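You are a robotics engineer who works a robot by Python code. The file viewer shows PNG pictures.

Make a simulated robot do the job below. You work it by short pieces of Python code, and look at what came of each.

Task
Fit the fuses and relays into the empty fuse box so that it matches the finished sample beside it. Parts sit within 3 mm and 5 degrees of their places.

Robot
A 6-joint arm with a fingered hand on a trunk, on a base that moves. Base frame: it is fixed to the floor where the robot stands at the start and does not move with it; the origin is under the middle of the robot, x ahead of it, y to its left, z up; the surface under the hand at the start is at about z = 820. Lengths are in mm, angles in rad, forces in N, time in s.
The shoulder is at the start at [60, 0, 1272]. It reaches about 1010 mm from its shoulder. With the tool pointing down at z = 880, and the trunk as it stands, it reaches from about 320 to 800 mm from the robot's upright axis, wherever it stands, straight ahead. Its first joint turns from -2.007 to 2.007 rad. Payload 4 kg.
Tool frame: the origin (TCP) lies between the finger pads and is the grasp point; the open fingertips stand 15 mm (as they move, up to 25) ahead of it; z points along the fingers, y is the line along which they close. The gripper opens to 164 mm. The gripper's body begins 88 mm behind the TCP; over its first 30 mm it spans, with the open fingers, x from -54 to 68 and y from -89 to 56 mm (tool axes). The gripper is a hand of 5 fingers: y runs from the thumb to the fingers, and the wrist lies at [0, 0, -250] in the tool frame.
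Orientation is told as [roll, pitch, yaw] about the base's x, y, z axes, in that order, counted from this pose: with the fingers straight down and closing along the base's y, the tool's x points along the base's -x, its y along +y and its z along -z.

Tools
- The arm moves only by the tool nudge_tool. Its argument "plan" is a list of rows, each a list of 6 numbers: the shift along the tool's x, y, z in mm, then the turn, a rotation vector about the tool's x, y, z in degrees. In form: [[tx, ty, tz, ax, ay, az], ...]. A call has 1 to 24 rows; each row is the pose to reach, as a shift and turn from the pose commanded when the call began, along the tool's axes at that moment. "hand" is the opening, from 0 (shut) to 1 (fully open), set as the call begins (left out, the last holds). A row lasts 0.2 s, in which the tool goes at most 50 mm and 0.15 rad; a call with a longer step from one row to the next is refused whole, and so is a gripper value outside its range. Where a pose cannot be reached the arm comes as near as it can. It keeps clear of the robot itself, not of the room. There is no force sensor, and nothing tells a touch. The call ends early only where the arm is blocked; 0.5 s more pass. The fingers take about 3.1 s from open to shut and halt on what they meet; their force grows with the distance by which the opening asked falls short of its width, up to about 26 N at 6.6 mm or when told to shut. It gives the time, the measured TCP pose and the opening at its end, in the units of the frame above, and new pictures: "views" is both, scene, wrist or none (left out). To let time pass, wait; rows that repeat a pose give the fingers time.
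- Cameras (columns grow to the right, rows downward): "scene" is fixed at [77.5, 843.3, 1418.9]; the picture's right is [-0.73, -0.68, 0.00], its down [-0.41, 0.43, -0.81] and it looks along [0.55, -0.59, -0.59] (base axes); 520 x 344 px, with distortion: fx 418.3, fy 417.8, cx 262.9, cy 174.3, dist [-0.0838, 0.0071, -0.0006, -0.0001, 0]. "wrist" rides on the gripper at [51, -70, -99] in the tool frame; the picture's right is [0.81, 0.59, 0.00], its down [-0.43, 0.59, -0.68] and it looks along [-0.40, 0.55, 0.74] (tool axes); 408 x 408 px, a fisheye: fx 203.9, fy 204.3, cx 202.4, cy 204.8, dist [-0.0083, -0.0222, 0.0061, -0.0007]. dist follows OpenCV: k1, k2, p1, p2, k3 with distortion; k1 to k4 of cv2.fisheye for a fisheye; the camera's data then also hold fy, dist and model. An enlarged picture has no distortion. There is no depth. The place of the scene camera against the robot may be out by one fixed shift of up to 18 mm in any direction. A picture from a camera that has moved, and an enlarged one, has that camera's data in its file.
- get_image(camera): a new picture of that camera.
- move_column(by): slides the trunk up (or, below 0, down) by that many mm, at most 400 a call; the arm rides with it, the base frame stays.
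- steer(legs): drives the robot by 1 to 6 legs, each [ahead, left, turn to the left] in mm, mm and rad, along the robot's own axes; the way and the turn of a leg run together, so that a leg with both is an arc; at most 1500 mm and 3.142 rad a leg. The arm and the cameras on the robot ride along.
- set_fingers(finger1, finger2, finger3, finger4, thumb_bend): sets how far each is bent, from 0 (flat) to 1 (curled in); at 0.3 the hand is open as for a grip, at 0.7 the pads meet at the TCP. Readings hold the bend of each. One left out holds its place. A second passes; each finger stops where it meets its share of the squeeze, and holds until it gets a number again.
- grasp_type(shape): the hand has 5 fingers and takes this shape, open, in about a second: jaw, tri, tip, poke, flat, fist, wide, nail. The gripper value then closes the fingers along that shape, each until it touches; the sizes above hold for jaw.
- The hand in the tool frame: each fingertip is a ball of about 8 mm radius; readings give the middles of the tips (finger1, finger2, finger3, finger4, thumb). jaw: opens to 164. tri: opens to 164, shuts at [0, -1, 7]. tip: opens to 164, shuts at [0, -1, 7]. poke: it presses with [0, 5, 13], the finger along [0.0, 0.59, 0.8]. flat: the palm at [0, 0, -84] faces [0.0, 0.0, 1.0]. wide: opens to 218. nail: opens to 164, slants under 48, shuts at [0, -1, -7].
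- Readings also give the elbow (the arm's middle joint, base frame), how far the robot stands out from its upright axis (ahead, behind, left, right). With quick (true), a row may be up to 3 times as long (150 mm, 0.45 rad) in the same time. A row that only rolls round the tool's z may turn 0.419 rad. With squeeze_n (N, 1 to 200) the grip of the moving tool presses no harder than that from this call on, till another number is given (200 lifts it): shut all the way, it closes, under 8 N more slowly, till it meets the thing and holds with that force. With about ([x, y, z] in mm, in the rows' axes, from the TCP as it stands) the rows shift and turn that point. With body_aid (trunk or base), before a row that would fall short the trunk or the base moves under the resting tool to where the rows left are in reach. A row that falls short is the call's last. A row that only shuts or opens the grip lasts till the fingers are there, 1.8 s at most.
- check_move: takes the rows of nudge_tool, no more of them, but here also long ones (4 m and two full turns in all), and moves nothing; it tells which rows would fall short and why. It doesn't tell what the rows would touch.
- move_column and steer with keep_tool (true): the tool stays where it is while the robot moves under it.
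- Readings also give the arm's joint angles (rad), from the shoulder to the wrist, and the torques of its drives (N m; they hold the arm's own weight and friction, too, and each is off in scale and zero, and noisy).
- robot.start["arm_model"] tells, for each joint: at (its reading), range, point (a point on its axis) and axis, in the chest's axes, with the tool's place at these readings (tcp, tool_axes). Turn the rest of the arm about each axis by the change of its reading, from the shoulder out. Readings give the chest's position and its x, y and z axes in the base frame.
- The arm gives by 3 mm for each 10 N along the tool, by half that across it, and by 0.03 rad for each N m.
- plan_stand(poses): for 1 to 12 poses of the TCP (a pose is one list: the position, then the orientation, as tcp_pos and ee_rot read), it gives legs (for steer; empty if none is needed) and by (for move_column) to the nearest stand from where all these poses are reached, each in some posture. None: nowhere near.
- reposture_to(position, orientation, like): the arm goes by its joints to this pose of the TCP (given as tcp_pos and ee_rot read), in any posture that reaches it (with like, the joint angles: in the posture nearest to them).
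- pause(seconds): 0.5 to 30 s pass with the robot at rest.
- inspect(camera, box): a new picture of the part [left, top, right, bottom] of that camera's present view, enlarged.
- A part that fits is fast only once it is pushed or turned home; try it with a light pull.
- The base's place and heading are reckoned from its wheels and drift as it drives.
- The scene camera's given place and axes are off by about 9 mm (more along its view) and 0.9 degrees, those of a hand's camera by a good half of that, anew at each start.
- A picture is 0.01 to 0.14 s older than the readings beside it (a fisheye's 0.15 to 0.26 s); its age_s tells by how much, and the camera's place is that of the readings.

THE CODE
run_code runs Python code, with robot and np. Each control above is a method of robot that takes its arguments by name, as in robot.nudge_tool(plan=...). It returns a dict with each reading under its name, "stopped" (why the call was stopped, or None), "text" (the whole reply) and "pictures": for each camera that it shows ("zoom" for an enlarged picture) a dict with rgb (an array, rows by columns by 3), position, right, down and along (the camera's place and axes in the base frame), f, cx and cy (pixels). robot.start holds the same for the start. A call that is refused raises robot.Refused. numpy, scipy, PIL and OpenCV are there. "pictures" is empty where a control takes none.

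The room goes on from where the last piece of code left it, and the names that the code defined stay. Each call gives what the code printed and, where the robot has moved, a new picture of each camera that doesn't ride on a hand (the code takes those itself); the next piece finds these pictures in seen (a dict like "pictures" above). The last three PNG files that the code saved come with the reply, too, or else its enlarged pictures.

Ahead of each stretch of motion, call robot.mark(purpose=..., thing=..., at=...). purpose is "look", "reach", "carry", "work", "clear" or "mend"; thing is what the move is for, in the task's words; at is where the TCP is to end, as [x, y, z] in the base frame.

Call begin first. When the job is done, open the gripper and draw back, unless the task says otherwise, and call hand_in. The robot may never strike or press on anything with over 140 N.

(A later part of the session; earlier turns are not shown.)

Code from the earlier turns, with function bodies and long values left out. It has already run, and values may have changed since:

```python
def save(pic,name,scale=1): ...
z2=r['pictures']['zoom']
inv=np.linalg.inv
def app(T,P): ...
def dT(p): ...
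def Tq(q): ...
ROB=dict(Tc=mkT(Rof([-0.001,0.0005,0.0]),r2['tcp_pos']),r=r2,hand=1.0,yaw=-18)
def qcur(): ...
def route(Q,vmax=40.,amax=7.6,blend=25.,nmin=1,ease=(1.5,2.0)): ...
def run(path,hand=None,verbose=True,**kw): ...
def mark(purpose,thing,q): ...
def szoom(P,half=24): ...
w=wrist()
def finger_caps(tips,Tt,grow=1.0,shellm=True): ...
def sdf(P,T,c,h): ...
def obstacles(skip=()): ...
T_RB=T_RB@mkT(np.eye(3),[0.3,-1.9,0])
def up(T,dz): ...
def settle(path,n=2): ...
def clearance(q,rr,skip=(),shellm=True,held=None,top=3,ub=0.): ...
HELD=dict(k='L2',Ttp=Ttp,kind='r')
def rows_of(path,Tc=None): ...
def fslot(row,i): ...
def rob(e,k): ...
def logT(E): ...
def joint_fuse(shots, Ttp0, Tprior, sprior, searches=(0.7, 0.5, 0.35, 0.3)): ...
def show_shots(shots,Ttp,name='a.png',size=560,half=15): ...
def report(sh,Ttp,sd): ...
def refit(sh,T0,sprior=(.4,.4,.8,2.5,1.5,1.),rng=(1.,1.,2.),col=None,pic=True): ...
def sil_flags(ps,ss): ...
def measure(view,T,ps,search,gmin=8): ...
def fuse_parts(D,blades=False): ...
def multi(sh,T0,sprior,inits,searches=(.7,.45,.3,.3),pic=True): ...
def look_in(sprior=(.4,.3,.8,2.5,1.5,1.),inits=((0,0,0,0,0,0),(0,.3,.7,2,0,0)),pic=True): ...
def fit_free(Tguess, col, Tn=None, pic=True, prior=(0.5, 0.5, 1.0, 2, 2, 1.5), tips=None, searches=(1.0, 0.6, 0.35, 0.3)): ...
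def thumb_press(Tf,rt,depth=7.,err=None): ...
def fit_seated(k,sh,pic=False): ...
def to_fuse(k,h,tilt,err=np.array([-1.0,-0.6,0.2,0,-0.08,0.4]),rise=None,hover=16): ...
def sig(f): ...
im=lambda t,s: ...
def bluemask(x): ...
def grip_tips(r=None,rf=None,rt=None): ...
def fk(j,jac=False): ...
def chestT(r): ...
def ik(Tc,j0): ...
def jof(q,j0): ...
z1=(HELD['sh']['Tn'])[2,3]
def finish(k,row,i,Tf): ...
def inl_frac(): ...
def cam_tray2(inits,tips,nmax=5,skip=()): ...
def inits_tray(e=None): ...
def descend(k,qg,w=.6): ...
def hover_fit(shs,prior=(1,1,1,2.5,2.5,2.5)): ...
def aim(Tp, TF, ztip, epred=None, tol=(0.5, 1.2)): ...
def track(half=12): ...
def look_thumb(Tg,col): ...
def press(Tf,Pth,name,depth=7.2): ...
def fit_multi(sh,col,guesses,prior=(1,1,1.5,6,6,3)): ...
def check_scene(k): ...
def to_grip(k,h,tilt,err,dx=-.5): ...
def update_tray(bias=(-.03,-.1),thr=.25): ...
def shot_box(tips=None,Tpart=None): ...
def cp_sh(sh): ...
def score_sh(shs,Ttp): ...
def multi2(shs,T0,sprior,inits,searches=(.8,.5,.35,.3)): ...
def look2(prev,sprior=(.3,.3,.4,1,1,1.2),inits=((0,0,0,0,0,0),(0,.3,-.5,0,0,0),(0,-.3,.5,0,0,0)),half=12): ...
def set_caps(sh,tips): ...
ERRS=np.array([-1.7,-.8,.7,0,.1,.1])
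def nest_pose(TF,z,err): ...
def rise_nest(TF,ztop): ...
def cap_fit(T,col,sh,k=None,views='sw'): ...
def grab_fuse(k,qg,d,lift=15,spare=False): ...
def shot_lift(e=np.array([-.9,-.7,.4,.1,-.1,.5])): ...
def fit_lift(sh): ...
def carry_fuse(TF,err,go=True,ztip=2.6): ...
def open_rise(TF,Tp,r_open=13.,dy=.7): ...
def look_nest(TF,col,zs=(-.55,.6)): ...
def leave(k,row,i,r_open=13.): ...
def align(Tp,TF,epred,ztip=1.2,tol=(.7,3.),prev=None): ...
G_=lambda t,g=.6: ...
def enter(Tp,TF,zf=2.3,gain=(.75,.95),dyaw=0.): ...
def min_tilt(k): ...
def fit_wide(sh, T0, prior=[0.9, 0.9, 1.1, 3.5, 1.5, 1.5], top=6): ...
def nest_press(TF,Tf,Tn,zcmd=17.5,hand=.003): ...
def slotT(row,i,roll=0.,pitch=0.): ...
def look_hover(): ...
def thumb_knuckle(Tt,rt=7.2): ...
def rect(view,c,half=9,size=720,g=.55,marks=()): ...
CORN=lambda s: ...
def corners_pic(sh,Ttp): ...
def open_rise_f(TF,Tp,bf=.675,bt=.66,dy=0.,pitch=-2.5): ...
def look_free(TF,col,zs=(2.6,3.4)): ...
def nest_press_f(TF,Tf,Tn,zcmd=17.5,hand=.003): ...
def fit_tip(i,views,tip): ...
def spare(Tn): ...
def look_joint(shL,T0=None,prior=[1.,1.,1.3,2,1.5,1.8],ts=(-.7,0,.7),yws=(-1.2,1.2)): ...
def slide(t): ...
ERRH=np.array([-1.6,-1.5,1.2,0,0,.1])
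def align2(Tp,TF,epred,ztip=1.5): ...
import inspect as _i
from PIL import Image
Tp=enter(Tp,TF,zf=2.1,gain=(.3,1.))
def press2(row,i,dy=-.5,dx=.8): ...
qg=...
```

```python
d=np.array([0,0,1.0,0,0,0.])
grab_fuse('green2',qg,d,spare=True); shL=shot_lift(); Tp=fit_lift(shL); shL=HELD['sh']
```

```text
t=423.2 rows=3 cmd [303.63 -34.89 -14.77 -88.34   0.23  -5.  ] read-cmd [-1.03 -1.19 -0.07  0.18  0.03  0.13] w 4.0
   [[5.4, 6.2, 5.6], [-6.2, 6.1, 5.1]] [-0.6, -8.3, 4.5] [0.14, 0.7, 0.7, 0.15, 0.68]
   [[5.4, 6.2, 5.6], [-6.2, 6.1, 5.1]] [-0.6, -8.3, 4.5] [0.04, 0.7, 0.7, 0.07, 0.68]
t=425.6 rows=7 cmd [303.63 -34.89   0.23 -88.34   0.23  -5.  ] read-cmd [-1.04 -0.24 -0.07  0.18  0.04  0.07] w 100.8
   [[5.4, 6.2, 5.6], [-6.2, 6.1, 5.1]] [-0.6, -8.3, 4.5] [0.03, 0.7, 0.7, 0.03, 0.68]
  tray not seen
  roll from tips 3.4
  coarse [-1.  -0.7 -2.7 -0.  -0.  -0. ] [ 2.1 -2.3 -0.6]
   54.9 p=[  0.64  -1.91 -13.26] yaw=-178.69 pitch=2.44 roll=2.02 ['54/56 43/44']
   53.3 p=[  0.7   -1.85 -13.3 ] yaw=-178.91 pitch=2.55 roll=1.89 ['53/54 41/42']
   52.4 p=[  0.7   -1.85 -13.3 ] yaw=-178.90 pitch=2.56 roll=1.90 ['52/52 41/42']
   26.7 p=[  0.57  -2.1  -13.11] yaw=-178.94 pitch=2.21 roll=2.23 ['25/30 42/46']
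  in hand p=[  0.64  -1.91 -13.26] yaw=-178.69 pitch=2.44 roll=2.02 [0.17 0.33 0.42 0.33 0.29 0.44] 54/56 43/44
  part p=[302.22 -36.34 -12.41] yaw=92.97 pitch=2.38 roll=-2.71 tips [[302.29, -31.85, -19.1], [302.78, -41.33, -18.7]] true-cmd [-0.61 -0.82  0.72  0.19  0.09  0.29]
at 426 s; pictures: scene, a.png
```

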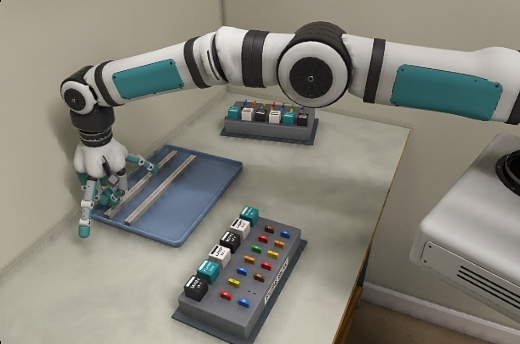

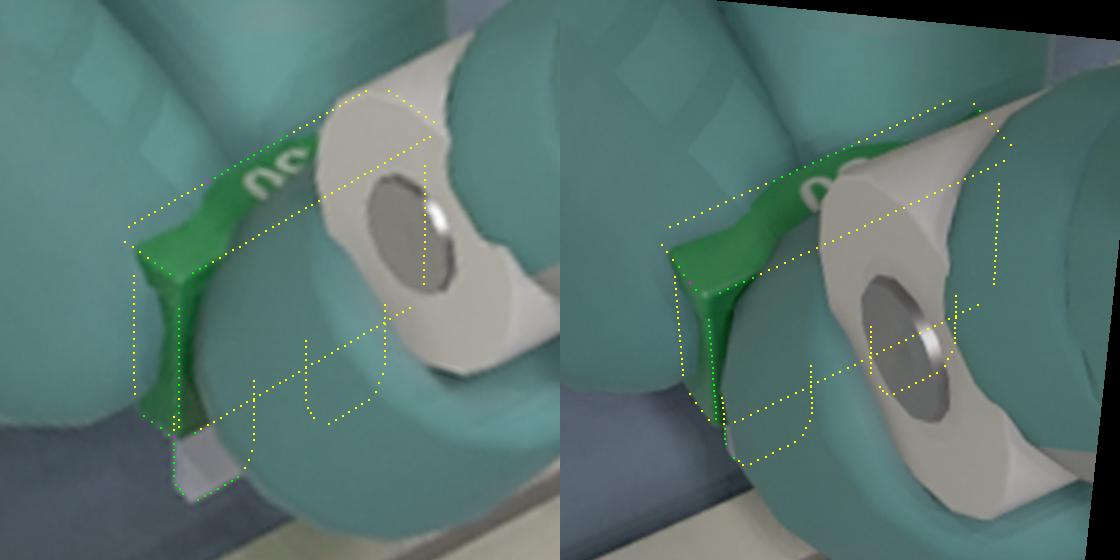

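```python
for ro in(-1.2,-2.2,-3.0,-3.6):
    try:
        TF=slotT(1,1,ro,0.); carry_fuse(TF,ERRH,go=False)
    except AssertionError: print('assert')
def tipclear(ro,tips):
    TF=slotT(1,1,ro,0.); Th=up(TF,3.)@inv(HELD['Ttp']); P=[];Rr=[]
    for A,B,r_ in finger_caps(np.array(tips,float),Th,0,True):
        for s in np.linspace(0,1,8): P.append(A+s*(B-A)); Rr.append(r_)
    P=np.array(P); Rr=np.array(Rr)
    return sorted([(round(float((sdf(P,*v)-Rr).min()),1),k) for k,v in obstacles(()).items()])[:4]
for ro in(-1.2,-2.2,-3.0,-3.6):
    print(ro,tipclear(ro,[[111,-36,-9.6],[8.3,12.2,6.8],[-9,12.5,6.8],[-111.6,-35.4,-11],[0,-15.5,6.3]]))
```

```text
19 [ -78.4   56.5   21.3 -181.2   -3.2   -2.5] [(3.1, 'brown1')] entered [(-0.8, 'box'), (-0.5, 'brown1'), (1.0, 'blue3')] [(1.1, 'box'), (3.0, 'brown1'), (5.1, 'blue3')] every row is in reach
19 [ -78.4   56.9   21.3 -181.2   -4.2   -2.5] [(3.5, 'brown1')] entered [(-0.8, 'box'), (-0.1, 'brown1'), (0.5, 'blue3')] [(1.0, 'box'), (3.5, 'brown1'), (4.6, 'blue3')] every row is in reach
19 [ -78.4   57.2   21.3 -181.2   -5.    -2.5] [(3.9, 'brown1')] entered [(-0.9, 'box'), (0.1, 'blue3'), (0.3, 'brown1')] [(0.9, 'box'), (3.9, 'brown1'), (4.2, 'blue3')] every row is in reach
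19 [ -78.4   57.5   21.3 -181.2   -5.6   -2.5] [(3.7, 'blue3')] entered [(-1.0, 'box'), (-0.2, 'blue3'), (0.6, 'brown1')] [(0.8, 'box'), (3.9, 'blue3'), (4.2, 'brown1')] every row is in reach
-1.2 [(-4.4, 'blue3'), (-3.2, 'brown1'), (-0.5, 'box'), (0.1, 'blue2')]
-2.2 [(-4.8, 'blue3'), (-2.9, 'brown1'), (-0.8, 'box'), (0.5, 'blue2')]
-3.0 [(-5.1, 'blue3'), (-2.6, 'brown1'), (-1.0, 'box'), (0.7, 'blue2')]
-3.6 [(-5.3, 'blue3'), (-2.4, 'brown1'), (-1.2, 'box'), (0.9, 'blue2')]
at 426 s; pictures: scene
```

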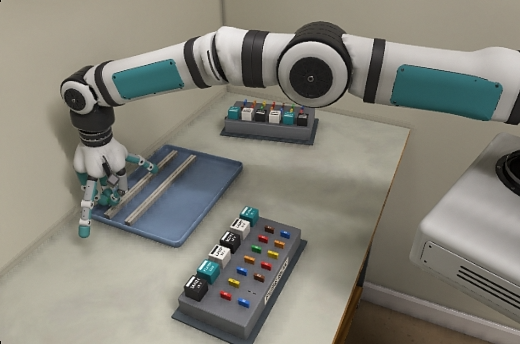

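```python
TF=slotT(1,1,-2.0,0.)
carry_fuse(TF,ERRH); Tp=look_joint(shL)
```

```text
19 [ -78.4   56.8   21.3 -181.2   -4.    -2.5] [(3.4, 'brown1')] entered [(-0.8, 'box'), (-0.2, 'brown1'), (0.6, 'blue3')] [(1.0, 'box'), (3.4, 'brown1'), (4.7, 'blue3')] every row is in reach
t=430.3 rows=19 cmd [ -78.37   56.83   21.27 -181.23   -4.02   -2.54] read-cmd [-0.54 -0.82 -1.25  0.1  -0.11  0.04] w 100.8
[0.03, 0.7, 0.7, 0.03, 0.68] [[110.4, -35.6, -10.9], [5.4, 6.2, 5.6], [-6.2, 6.1, 5.1], [-111.2, -35.7, -11.7], [-0.6, -8.3, 4.5]] [-0.894, 0.471, 0.0, 2.114, -0.157, 0.564, 2.306]
  slots 0 ['M2', 'red1', 'yellow2', 'blue2', 'blue3', 'F2'] ['135/152', '62/82', '74/75', '64/75', '70/80', '122/129'] scene slots 1 [-0.    0.04] hand [-2.06 -1.71  0.91 -0.01  0.1  -0.01]
   61.8 p=[  0.47  -2.05 -12.95] yaw=-178.60 pitch=2.57 roll=1.95 ['54/58 43/47', '19/19 30/37']
   61.1 p=[  0.47  -2.05 -12.95] yaw=-178.56 pitch=2.55 roll=1.96 ['54/56 43/47', '19/19 29/36']
   60.0 p=[  0.48  -2.05 -12.95] yaw=-178.70 pitch=2.62 roll=1.91 ['55/59 44/47', '18/19 28/39']
   59.9 p=[  0.48  -2.07 -12.95] yaw=-178.77 pitch=2.54 roll=2.02 ['55/59 44/47', '18/19 28/38']
  in hand p=[  0.47  -2.05 -12.95] yaw=-178.60 pitch=2.57 roll=1.95 [0.04 0.08 0.1  0.24 0.21 0.33] 19/19 30/37
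  part p=[-80.28  56.29   9.22] yaw=0.07 pitch=0.15 roll=-1.95 tips [[-75.55, 56.08, 2.71], [-85.05, 56.07, 2.74]] true-cmd [-2.04 -1.7   1.02 -0.01  0.11  0.11]
at 430 s; pictures: scene, a.png
```

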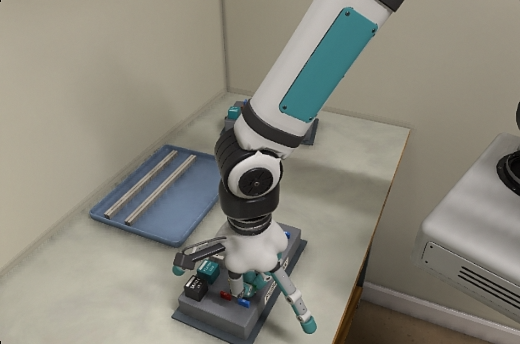

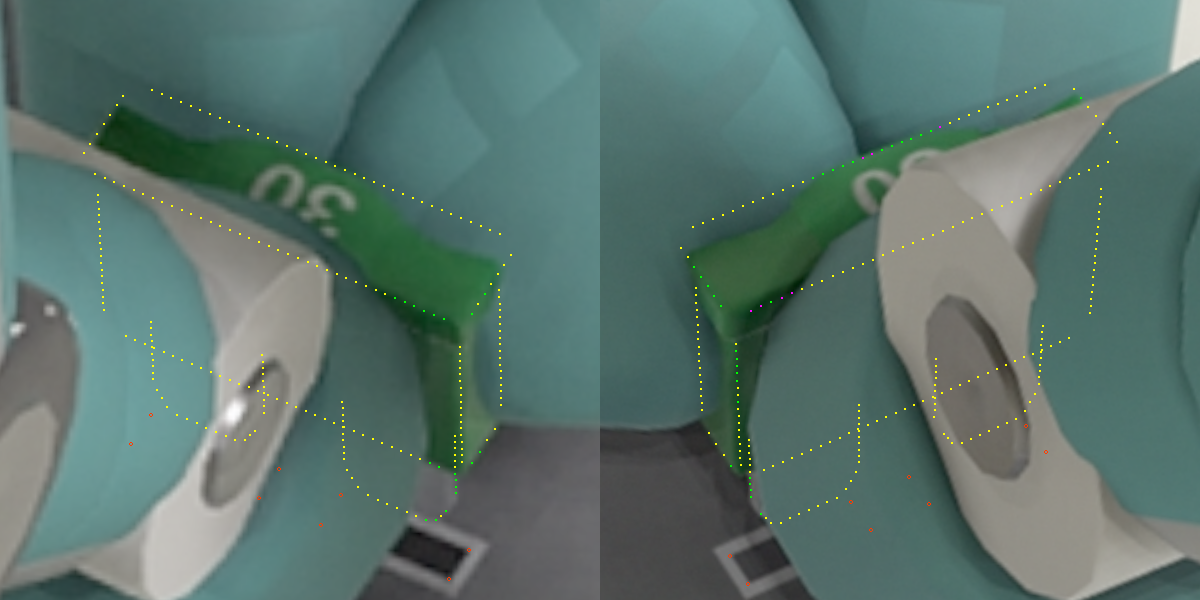

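```python
shL=HELD['shs'][0]
Tp=look_joint(shL,ts=(-.6,0,.6,1.2),yws=(-.8,.8),prior=[.7,.7,.9,2,1.5,1.8]); RC=corners_pic(HELD['sh'],HELD['Ttp'])
```

```text
slots 0 ['M2', 'red1', 'yellow2', 'blue3', 'blue2', 'F2'] ['133/151', '60/82', '75/75', '72/80', '64/75', '121/129'] scene slots 1 [0.   0.08] hand [-2.05 -1.75  0.88 -0.    0.13 -0.01]
   68.3 p=[  0.51  -2.06 -13.06] yaw=-178.84 pitch=2.50 roll=2.23 ['54/56 44/47', '18/21 33/39']
   66.3 p=[  0.51  -2.06 -13.05] yaw=-178.79 pitch=2.59 roll=2.19 ['55/57 43/46', '16/19 33/39']
   64.5 p=[  0.52  -2.06 -13.06] yaw=-178.88 pitch=2.54 roll=2.16 ['54/58 43/46', '16/19 34/40']
   64.4 p=[  0.51  -2.07 -13.04] yaw=-178.88 pitch=2.54 roll=2.22 ['54/55 42/45', '18/21 32/38']
  in hand p=[  0.51  -2.06 -13.06] yaw=-178.84 pitch=2.50 roll=2.23 [0.04 0.08 0.1  0.25 0.21 0.32] 18/21 33/39
  part p=[-80.3   56.27   9.09] yaw=-0.16 pitch=0.09 roll=-1.62 tips [[-75.56, 56.07, 2.58], [-85.06, 56.1, 2.6]] true-cmd [-2.01 -1.75  1.   -0.01  0.16  0.14]
vs {'A': [359, 207], 'B': [360, 243], 'C': [360, 469], 'E': [334, 407], 'F': [337, 523], 'G': [310, 550], 'H': [426, 367]}
vw {'A': [356, 191], 'B': [355, 231], 'C': [359, 470], 'E': [388, 411], 'F': [385, 525], 'G': [412, 551], 'H': [301, 369]}
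at 430 s; pictures: a.png
```

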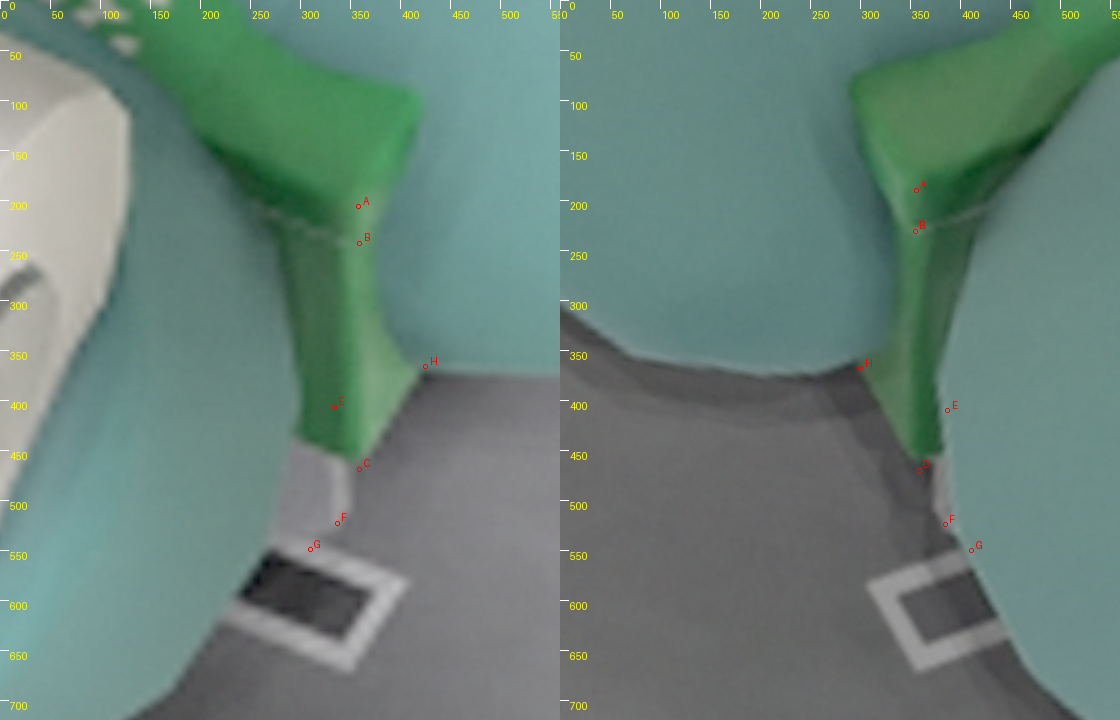

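```python
Tp=enter(Tp,TF,zf=2.6,gain=(0.,1.))
```

```text
[ 0.   -0.08] -9.69
t=432.2 rows=9 cmd [ -78.37   56.69   11.58 -181.23   -4.02   -2.54] read-cmd [-1.3  -0.44  3.54  0.04 -0.05 -0.07] w 100.9
[[110.4, -35.6, -10.9], [5.1, 5.0, 6.1], [-4.8, 6.3, 4.7], [-111.2, -35.7, -11.7], [-0.6, -8.3, 4.5]] [2.61, -19.01, -0.41, -4.72, 0.1, 0.19, -0.22]
  slots 0 ['red1', 'M2', 'yellow2', 'blue2', 'orange2', 'blue3'] ['64/82', '134/150', '82/82', '52/72', '70/70', '55/58'] scene slots 0 [0. 0.] hand [-1.67 -1.72  4.01  0.03  0.22 -0.13]
   14.1 p=[  0.55  -2.   -12.53] yaw=-178.79 pitch=3.63 roll=4.28 ['21/22 25/27']
   -0.8 p=[  0.44  -2.21 -12.72] yaw=-178.51 pitch=2.33 roll=0.78 ['11/11 17/21']
  in hand p=[  0.55  -2.   -12.53] yaw=-178.79 pitch=3.63 roll=4.28 [0.06 0.12 0.1  0.53 0.43 0.46] 21/22 25/27
  part p=[-79.94  56.17   3.12] yaw=-0.13 pitch=1.20 roll=0.49 tips [[-75.33, 56.22, -3.48], [-84.83, 56.24, -3.28]] true-cmd [-1.6  -1.7   4.18  0.05  0.23  0.12]
at 432 s; pictures: scene, a.png
```

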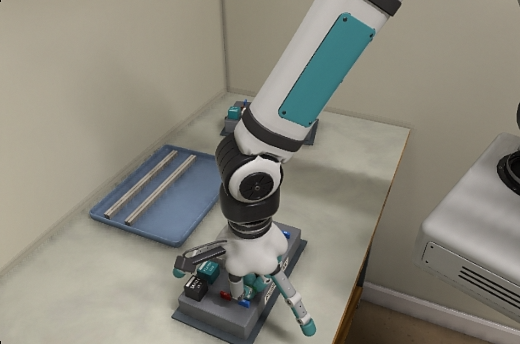

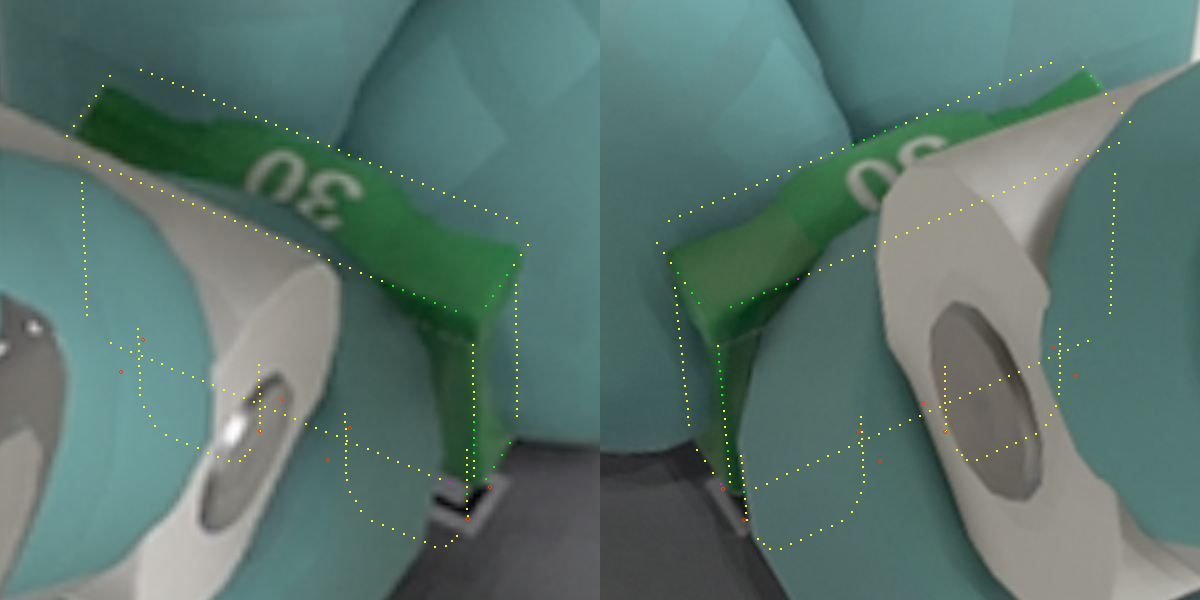

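```python
if open_rise_f(fslot(1,1),Tp,bf=.676,bt=.663,dy=-.8): Tf,shF=look_free(fslot(1,1),'green',zs=(2.7,3.4))
```

```text
t=432.8 rows=2 cmd [ -78.37   56.69   15.06 -181.23   -4.02   -2.54] read-cmd [-1.2  -0.47  0.36  0.22 -0.1   0.03] w 100.8
   [[110.4, -35.6, -10.9], [8.9, 11.0, 6.9], [-8.4, 11.1, 5.4], [-111.2, -35.7, -11.7], [0.6, -9.1, 6.2]] [0.03, 0.67, 0.67, 0.03, 0.69]
t=435.9 rows=8 cmd [ -78.67   56.8    30.48 -181.23   -0.23   -2.62] read-cmd [-2.29 -0.97 -0.57 -0.1  -0.18 -0.01] w 99.6
   [[110.4, -35.6, -10.9], [8.6, 12.5, 6.9], [-8.4, 11.1, 5.4], [-111.2, -35.7, -11.7], [-0.3, -15.3, 7.1]] [0.03, 0.67, 0.67, 0.03, 0.67]
  slots 0 ['M2', 'red1', 'yellow2', 'blue3', 'blue2', 'F2'] ['129/154', '54/73', '73/74', '61/83', '64/75', '128/135'] scene slots 0 [0. 0.] hand [-1.9  -1.67  1.32 -0.11  0.23  0.05]
   122 p=[-80.78  56.89   4.95] yaw=-0.82 pitch=4.04 roll=0.02 [65, 72] [64, 58]
   121 p=[-80.76  56.87   4.93] yaw=-0.67 pitch=3.80 roll=-0.01 [65, 71] [64, 57]
   121 p=[-80.77  56.87   4.94] yaw=-0.82 pitch=4.00 roll=-0.07 [65, 72] [64, 57]
   120 p=[-80.74  56.84   4.9 ] yaw=-0.60 pitch=3.67 roll=-0.06 [65, 72] [64, 56]
at 436 s; pictures: scene, a.png
```

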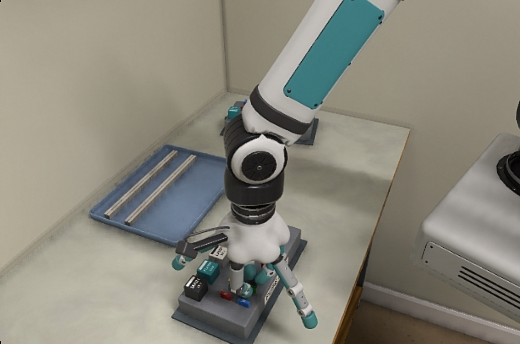

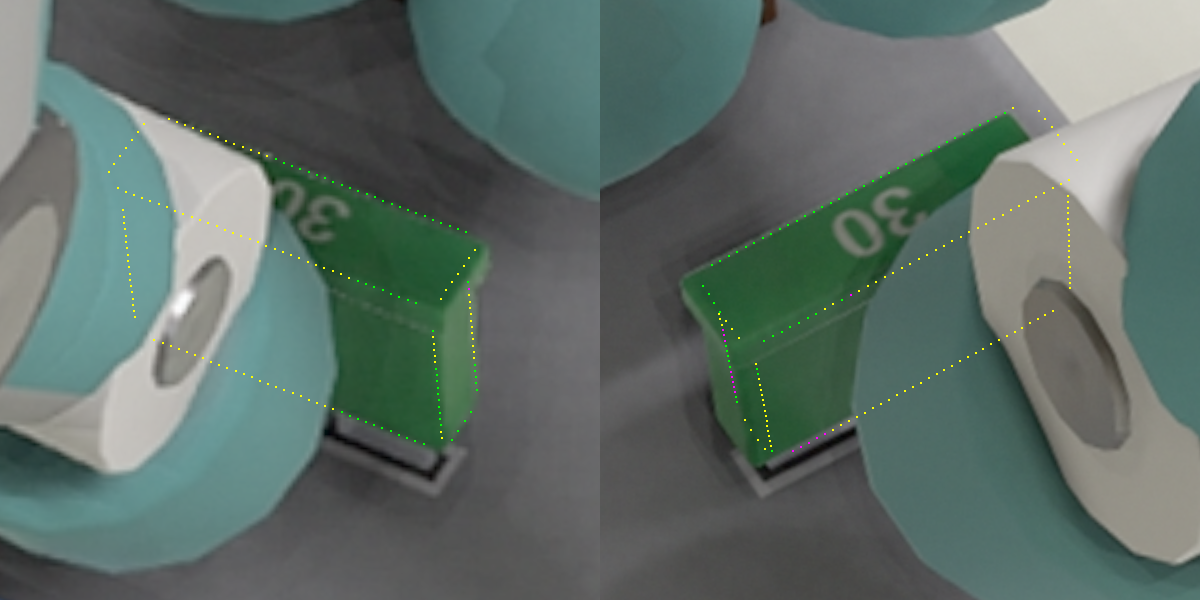

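```python
TFs=fslot(1,1)
Tf=fit_multi(shF,'green',[up(TFs,z)@dT(np.array([dx,0,0,ro,pi,0.])) for z in (2.9,3.4) for ro in(-1.5,1.5) for pi in(2,4) for dx in(0,.3)],prior=(.2,.2,.5,3,3,.7))
```

```text
135 p=[-80.14  56.03   3.82] yaw=0.82 pitch=1.35 roll=-0.67 [67, 76] [64, 71]
   134 p=[-80.1   56.     3.77] yaw=0.97 pitch=1.14 roll=-0.66 [66, 77] [63, 71]
   133 p=[-79.99  55.8    3.44] yaw=0.97 pitch=1.25 roll=-0.62 [65, 74] [61, 72]
   132 p=[-80.05  55.75   3.36] yaw=0.29 pitch=2.38 roll=-0.59 [67, 70] [62, 70]
at 436 s; pictures: a.png
```

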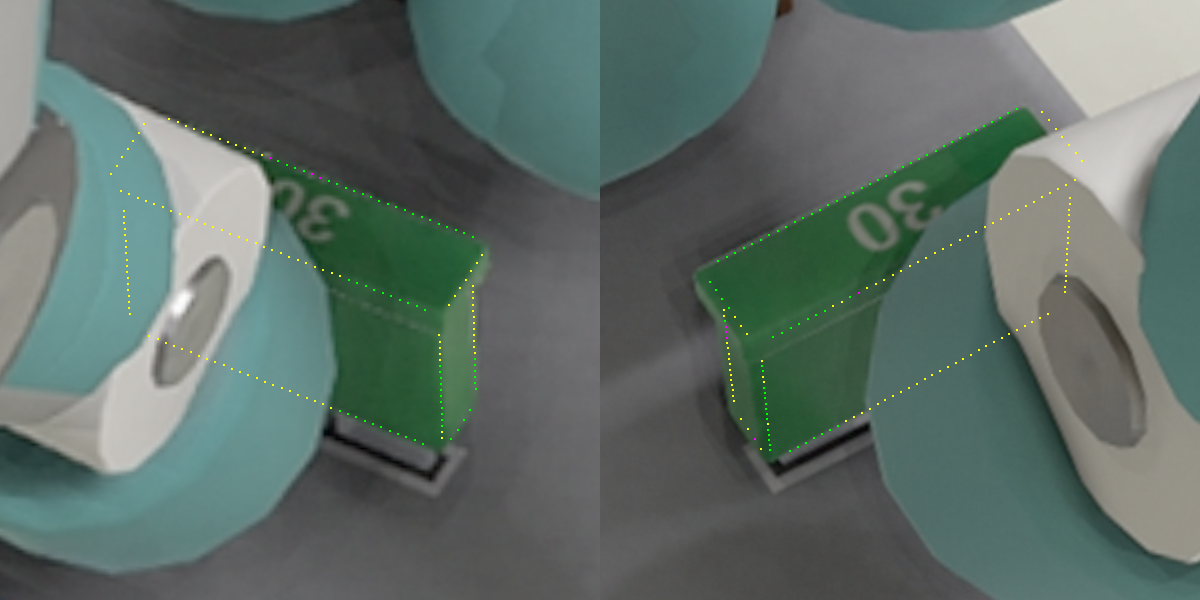

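```python
press2(1,1,dy=-.4,dx=1.3); Tf,shF=look_nest(fslot(1,1),'green')
```

```text
t=438.0 rows=8 cmd [ -78.7    55.6    17.5  -181.23   -0.23   -2.62] read-cmd [-1.4  -0.36  5.01  0.02  0.16 -0.25] w 0.1
[[102.1, -33.7, -2.2], [5.7, 6.5, 8.3], [-6.4, 7.3, 7.8], [-106.7, -33.9, -5.7], [0.1, -2.8, 4.9]] [0.16, 0.69, 0.69, 0.1, 0.7] [3.04, -15.68, -0.71, -4.31, 0.08, 0.05, -0.19]
  slots 0 ['red1', 'M2', 'yellow2', 'blue3', 'blue2', 'orange2'] ['53/74', '126/145', '69/74', '71/89', '59/75', '72/72'] scene slots 0 [0. 0.] hand [-1.57 -1.11  5.41 -0.09  0.32 -0.06]
  hand z 22.91
   52 p=[-80.09  55.89  -0.49] yaw=-0.32 pitch=1.53 roll=-5.98 [34, 24] [30, 22]
   46 p=[-80.15  55.92  -0.14] yaw=-0.99 pitch=2.44 roll=-16.46 [35, 19] [28, 18]
at 438 s; pictures: scene, a.png
```

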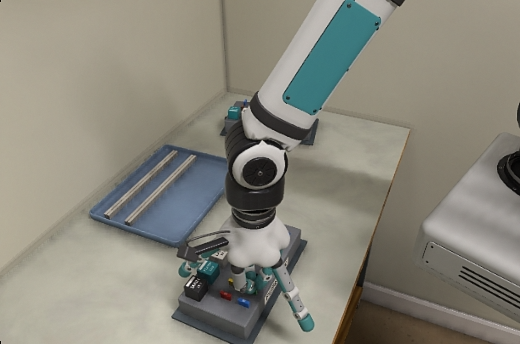

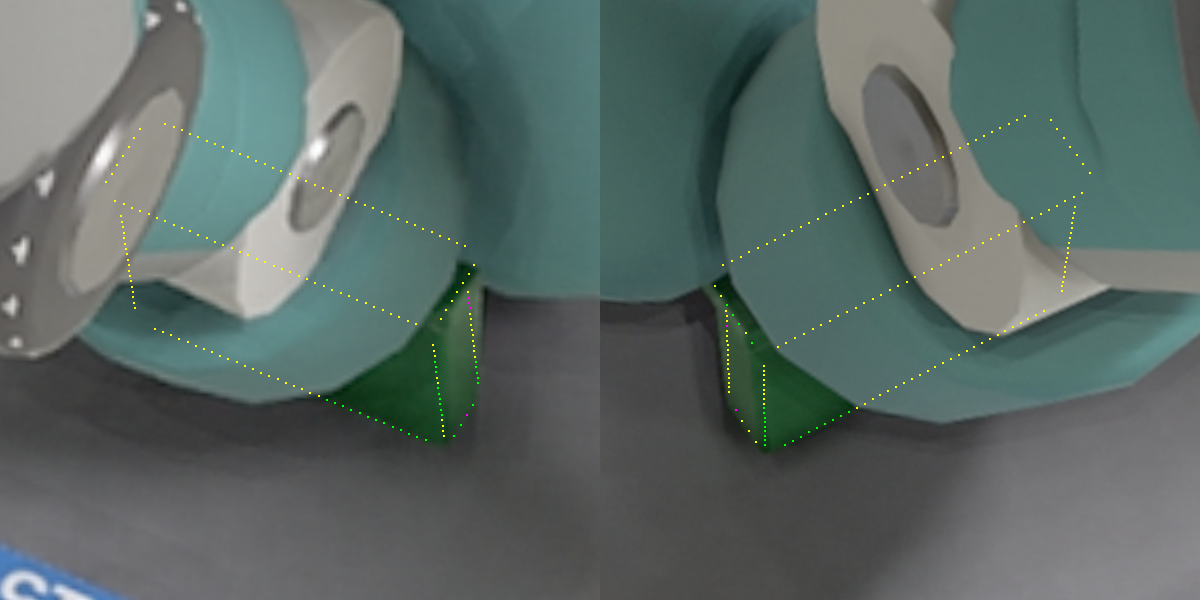

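```python
ok=leave('green2',1,1); print(ok)
r=robot.get_image(camera='wrist'); Image.fromarray(r['pictures']['wrist']['rgb']).resize((816,816),Image.LANCZOS).save('b.png')
```

```text
t=439.5 rows=6 cmd [ -78.7    55.6    52.   -181.23   -0.23   -2.62] read-cmd [-2.02 -1.94  0.01 -0.04 -0.12  0.04] w 10.6
  slots 0 ['M2', 'red1', 'blue3', 'yellow2', 'F2', 'blue2'] ['122/151', '52/73', '62/88', '71/74', '130/153', '68/74'] scene slots 0 [0. 0.] hand [-1.93 -1.98  0.9  -0.15  0.15  0.06]
   green top [-80.25  56.04  11.72] p=[-80.2   56.34  -0.55] yaw=0.41 pitch=-0.21 roll=1.43 [117, 65] [117, 61] [0.06 0.1  0.11]
   red1 top [-47.88  84.06  11.92] p=[-47.9   84.08  -0.35] yaw=0.07 pitch=0.10 roll=0.12 [138] [137] [0.16 0.24 0.34]
   blue3 top [-80.27  84.11  11.89] p=[-80.15  84.03  -0.38] yaw=0.44 pitch=-0.52 roll=-0.35 [136] [136] [0.14 0.24 0.36]
   yellow2 top [-47.95  56.02  11.76] p=[-48.03  55.98  -0.51] yaw=0.83 pitch=0.37 roll=-0.20 [23] [23] [0.16 0.26 1.5 ]
   blue2 top [-48.09  28.01  11.68] p=[-48.    28.    -0.59] yaw=-0.32 pitch=-0.42 roll=-0.03 [4] [3] [0.3  0.29 0.59]
   brown1 top [-79.7   27.81  11.52] p=[-79.82  28.07  -0.75] yaw=-0.20 pitch=0.54 roll=1.22 [84] [84] [0.14 0.27 0.35]
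  SEATED
True
at 440 s; pictures: scene, a.png, b.png
```

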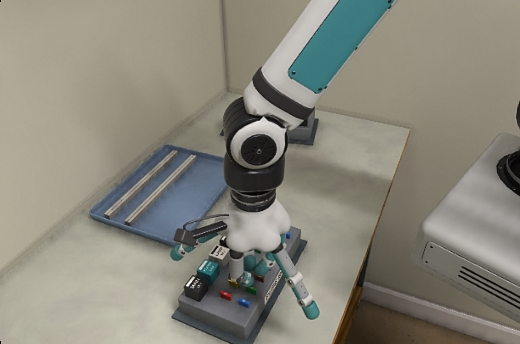

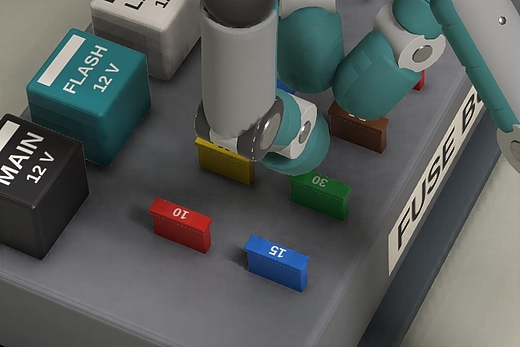

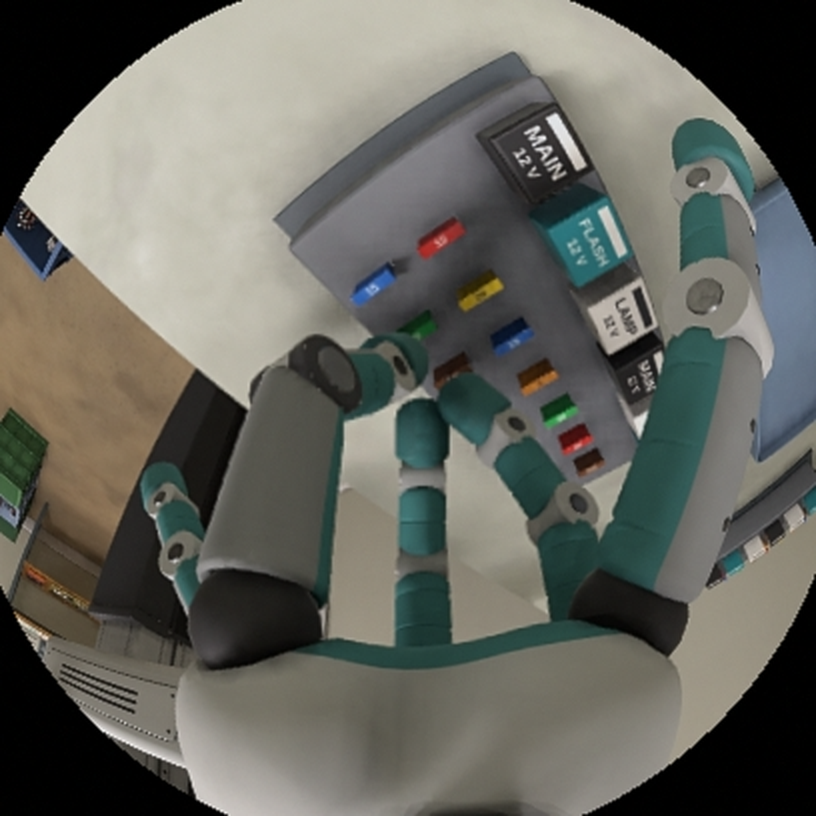

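```python
print(robot.start['tcp_pos'],robot.start['ee_rot'], np.round(app(inv(T_RB),robot.start['tcp_pos']),0)); print(np.round(T_RB,2))
sc=seen['scene']
def pj(pB):
    p=app(T_RB,np.array(pB,float))-np.array(sc['position']); z=p@np.array(sc['along'])
    return np.round([sc['cx']+418*(p@np.array(sc['right']))/z, sc['cy']+418*(p@np.array(sc['down']))/z])
for c in([-79,56,250],[-79,56,320],[40,56,200],[100,40,180],[-150,0,250],[120,0,160]):
    print(c,pj(c),pj(np.array(c)+[0,0,250]),pj(np.array(c)+[-112,30,10]),pj(np.array(c)+[112,30,10]))
Image.fromarray(robot.start['pictures']['scene']['rgb']).save('a.png')
```

```text
[506.2, 82.9, 1063.9] [-0.002, 0.001, 0.001] [-111. -429.  197.]
[[  0.95  -0.31   0.   478.93]
 [  0.31   0.95  -0.   525.37]
 [ -0.     0.     1.   866.67]
 [  0.     0.     0.     1.  ]]
[-79, 56, 250] [241. 169.] [232. -60.] [319. 202.] [151. 153.]
[-79, 56, 320] [239. 119.] [ 228. -161.] [325. 147.] [142. 103.]
[40, 56, 200] [167. 177.] [135. -13.] [226. 206.] [ 89. 163.]
[100, 40, 180] [142. 172.] [106.  -3.] [194. 198.] [ 70. 158.]
[-150, 0, 250] [310. 160.] [328. -63.] [396. 190.] [222. 144.]
[120, 0, 160] [150. 165.] [119.   5.] [198. 189.] [ 83. 153.]
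at 440 s; pictures: a.png
```

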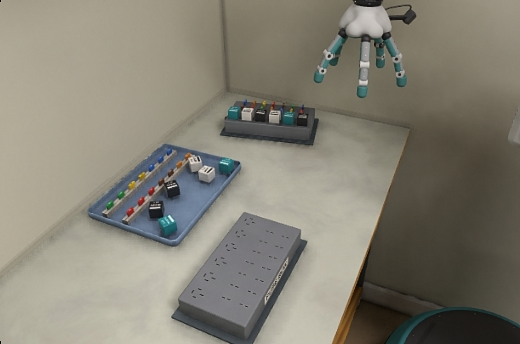

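```python
tipsO=np.array([[113,-36,-10],[53,73,7],[-53,73,7],[-113,-36,-10],[0,-90,7]],float)
q0=qcur()
for c in([-79,20,380],[-110,-20,360],[-100,-60,340],[30,40,230],[60,30,200],[-60,-60,330]):
    q=np.r_[c,q0[3],0,0]; p=route([q0,q0+[0,0,60,0,0,0],q],vmax=44,amax=8.3,blend=[30],ease=(1.8,2.2))
    print(c,[tuple(pj(t).astype(int).tolist()) for t in app(Tq(q),tipsO)],len(p),robot.check_move(plan=rows_of(p[:24]))['text'].split('\n')[0])
```

```text
[-79, 20, 380] [(150, 43), (242, 38), (319, 50), (340, 79), (209, 95)] 10 would fall short: row 10 (row 10: joint 5 at its end (1 is at the shoulder); short by 5.0 mm and 0.0 rad; the last pose is in reach with the trunk moved by 50.0 mm; with body_aid the robot looks for a place from which the rows are in reach)
[-110, -20, 360] [(193, 53), (276, 47), (351, 59), (379, 89), (256, 103)] 10 every row is in reach
[-100, -60, 340] [(205, 57), (280, 51), (350, 63), (375, 90), (264, 103)] 10 every row is in reach
[30, 40, 230] [(95, 142), (177, 127), (236, 143), (235, 186), (135, 196)] 7 every row is in reach
[60, 30, 200] [(89, 151), (168, 136), (223, 152), (219, 194), (126, 203)] 8 every row is in reach
[-60, -60, 330] [(181, 59), (256, 53), (322, 65), (340, 91), (233, 104)] 9 every row is in reach
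at 440 s; pictures: scene
```

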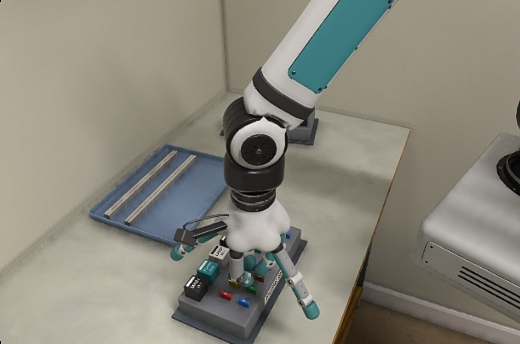

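```python
q=np.r_[-70,-70,345,q0[3],0,0]; p=settle(route([q0,q0+[0,0,60,0,0,0],q],vmax=40,amax=8.3,blend=[30],ease=(1.8,2.6)),3)
tx=robot.check_move(plan=rows_of(p))['text'].split('\n')[0]; print(len(p),tx); assert tx.startswith('every')
mark('clear','fuse box',q); r=run(p,hand=1.0); print(r['fingertips'],r['gripper_width'])
z1=robot.inspect(camera='scene',box=[165,195,315,345]); Image.fromarray(z1['pictures']['zoom']['rgb']).save('a.png')
z2=robot.inspect(camera='scene',box=[215,85,325,155]); Image.fromarray(z2['pictures']['zoom']['rgb']).save('b.png')
w=robot.get_image(camera='wrist'); Image.fromarray(w['pictures']['wrist']['rgb']).resize((816,816),Image.LANCZOS).save('c.png')
```

```text
14 every row is in reach
t=442.4 rows=14 cmd [ -70.    -70.    345.   -181.23    0.      0.  ] read-cmd [-1.18  0.22  0.23  0.14 -0.23  0.11] w 164.1
[[113.9, -36.1, -10.6], [53.1, 73.2, 7.8], [-53.0, 73.3, 6.8], [-111.9, -37.0, -11.3], [0.0, -90.0, 6.7]] 164.1
Traceback (most recent call last):
  File "code259", line 4, in <module>
    z1=robot.inspect(camera='scene',box=[165,195,315,345]); Image.fromarray(z1['pictures']['zoom']['rgb']).save('a.png')
Refused: 345 is not a number from 0 to 344
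at 442 s; pictures: scene
```

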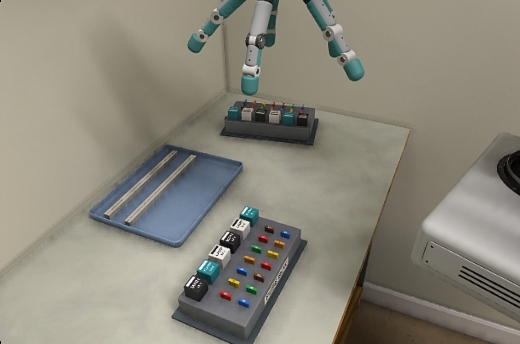

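```python
def zz(cam,box,s=2):
    a=robot.inspect(camera=cam,box=box)['pictures']['zoom']['rgb']; im=Image.fromarray(a); return im.resize((im.width*s,im.height*s),Image.LANCZOS)
zz('scene',[170,200,310,320]).save('a.png')
zz('scene',[218,90,322,150]).save('b.png')
w=robot.get_image(camera='wrist'); Image.fromarray(w['pictures']['wrist']['rgb']).resize((816,816),Image.LANCZOS).save('c.png')
```

```text
at 442 s; pictures: a.png, b.png, c.png
```

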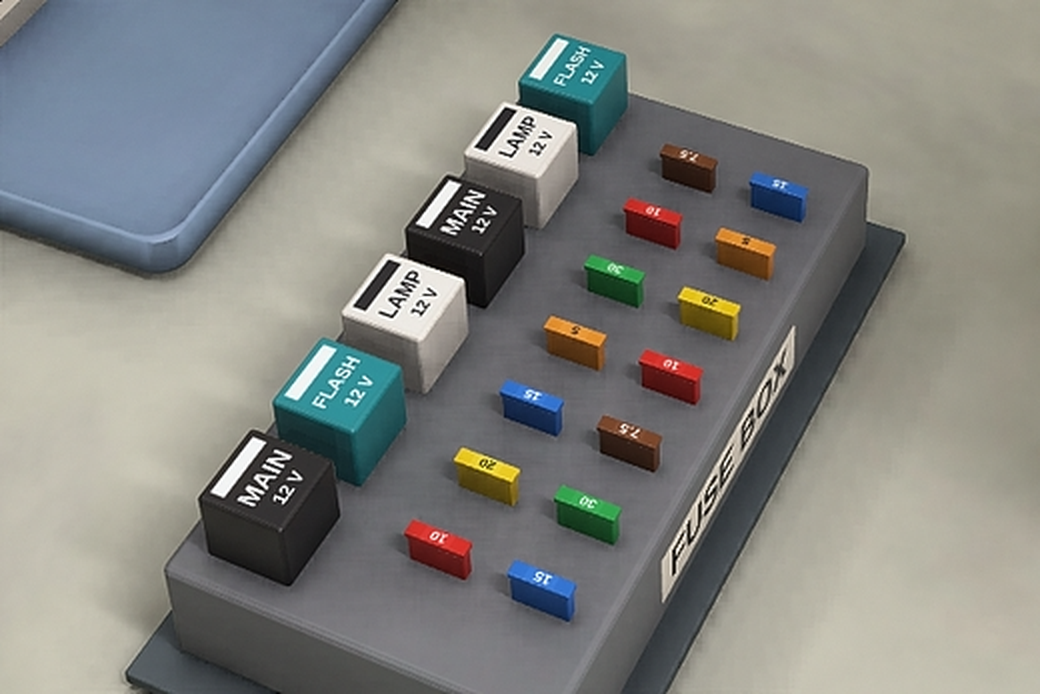

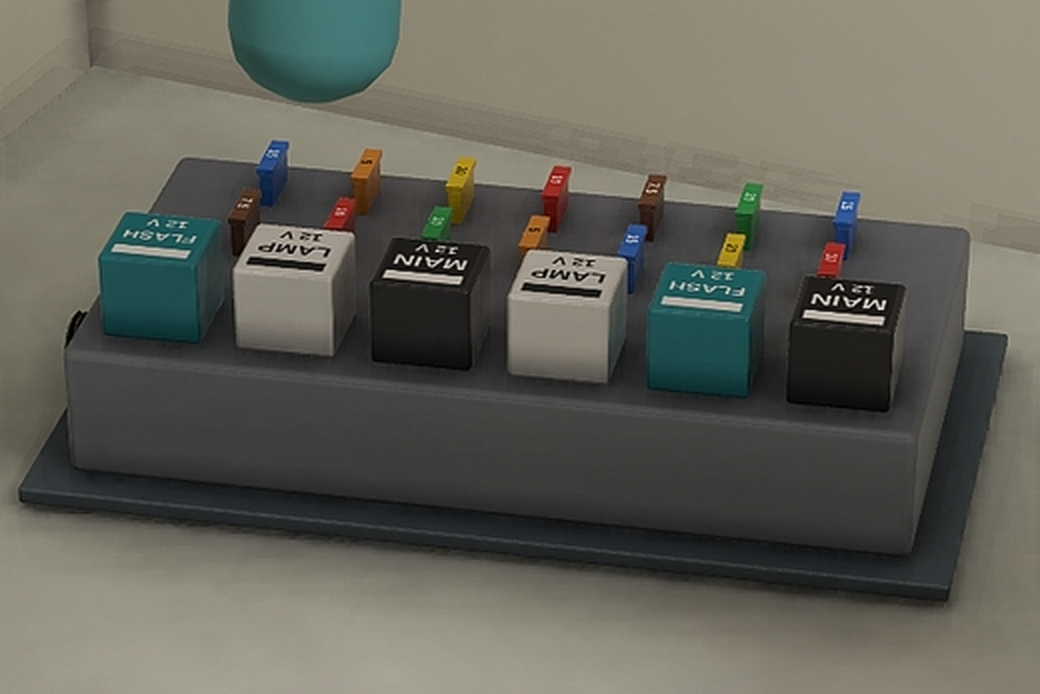

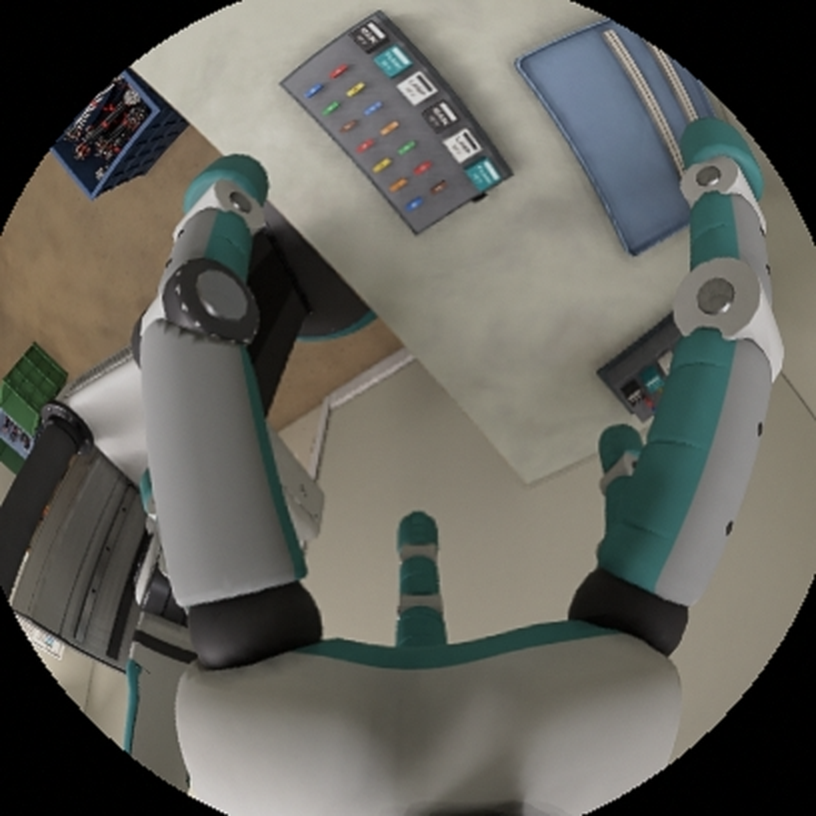

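```python
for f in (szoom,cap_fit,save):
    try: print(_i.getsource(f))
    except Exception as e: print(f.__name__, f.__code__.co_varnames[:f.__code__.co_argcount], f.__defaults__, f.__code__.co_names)
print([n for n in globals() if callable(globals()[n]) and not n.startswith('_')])
zz('scene',[236,98,276,122]).save('a.png'); zz('scene',[270,100,310,124]).save('b.png')
```

```text
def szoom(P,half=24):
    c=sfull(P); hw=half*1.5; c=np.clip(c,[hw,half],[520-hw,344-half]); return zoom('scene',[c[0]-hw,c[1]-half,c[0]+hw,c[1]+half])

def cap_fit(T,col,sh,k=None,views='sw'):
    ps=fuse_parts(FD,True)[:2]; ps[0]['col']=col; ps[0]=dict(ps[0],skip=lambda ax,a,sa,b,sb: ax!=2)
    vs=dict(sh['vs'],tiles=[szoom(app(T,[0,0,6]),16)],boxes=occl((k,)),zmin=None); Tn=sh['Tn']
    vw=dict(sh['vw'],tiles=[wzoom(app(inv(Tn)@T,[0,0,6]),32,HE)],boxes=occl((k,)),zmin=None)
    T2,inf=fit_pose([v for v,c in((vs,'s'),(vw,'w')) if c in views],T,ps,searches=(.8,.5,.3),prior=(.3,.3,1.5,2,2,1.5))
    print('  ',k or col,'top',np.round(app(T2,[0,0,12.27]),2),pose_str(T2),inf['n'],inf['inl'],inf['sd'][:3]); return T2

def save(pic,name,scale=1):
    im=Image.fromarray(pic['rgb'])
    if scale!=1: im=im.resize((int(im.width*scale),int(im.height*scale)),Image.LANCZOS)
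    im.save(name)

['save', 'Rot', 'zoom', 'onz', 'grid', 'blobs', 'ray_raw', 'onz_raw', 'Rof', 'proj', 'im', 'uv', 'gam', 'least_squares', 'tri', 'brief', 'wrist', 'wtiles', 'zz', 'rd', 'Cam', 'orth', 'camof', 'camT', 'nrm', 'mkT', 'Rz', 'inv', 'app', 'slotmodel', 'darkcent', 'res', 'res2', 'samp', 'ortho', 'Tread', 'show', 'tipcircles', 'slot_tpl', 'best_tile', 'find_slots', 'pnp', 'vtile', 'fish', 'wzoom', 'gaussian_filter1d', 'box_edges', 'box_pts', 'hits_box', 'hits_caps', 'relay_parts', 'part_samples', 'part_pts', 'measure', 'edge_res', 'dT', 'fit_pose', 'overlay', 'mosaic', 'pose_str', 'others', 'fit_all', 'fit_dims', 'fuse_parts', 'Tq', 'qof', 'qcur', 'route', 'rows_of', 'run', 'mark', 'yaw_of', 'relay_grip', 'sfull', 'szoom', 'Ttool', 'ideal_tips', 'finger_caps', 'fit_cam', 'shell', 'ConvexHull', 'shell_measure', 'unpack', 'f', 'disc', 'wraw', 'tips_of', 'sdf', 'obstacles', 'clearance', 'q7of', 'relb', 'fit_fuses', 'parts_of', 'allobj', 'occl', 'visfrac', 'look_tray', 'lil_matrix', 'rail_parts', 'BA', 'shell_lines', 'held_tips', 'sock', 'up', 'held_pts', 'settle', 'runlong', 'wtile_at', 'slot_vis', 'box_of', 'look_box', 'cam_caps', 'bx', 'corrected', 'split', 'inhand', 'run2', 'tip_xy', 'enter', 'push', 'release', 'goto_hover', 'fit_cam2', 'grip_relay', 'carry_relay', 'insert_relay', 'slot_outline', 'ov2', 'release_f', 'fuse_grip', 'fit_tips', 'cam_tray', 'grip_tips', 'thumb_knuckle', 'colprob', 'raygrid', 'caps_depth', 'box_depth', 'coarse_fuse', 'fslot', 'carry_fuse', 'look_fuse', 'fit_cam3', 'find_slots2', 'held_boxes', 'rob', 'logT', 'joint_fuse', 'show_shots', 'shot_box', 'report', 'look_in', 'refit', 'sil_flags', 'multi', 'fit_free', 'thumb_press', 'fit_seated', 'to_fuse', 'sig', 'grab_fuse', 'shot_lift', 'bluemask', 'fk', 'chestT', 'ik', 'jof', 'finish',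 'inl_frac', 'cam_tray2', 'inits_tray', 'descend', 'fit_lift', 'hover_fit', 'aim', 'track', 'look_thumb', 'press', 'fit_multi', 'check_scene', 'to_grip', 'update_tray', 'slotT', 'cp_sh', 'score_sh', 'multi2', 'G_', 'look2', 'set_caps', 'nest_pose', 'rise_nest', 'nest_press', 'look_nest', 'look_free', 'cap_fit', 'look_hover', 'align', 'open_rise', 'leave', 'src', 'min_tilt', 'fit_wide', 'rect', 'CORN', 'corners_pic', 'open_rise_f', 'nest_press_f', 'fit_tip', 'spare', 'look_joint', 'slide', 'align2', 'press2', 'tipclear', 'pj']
at 442 s; pictures: a.png, b.png
```

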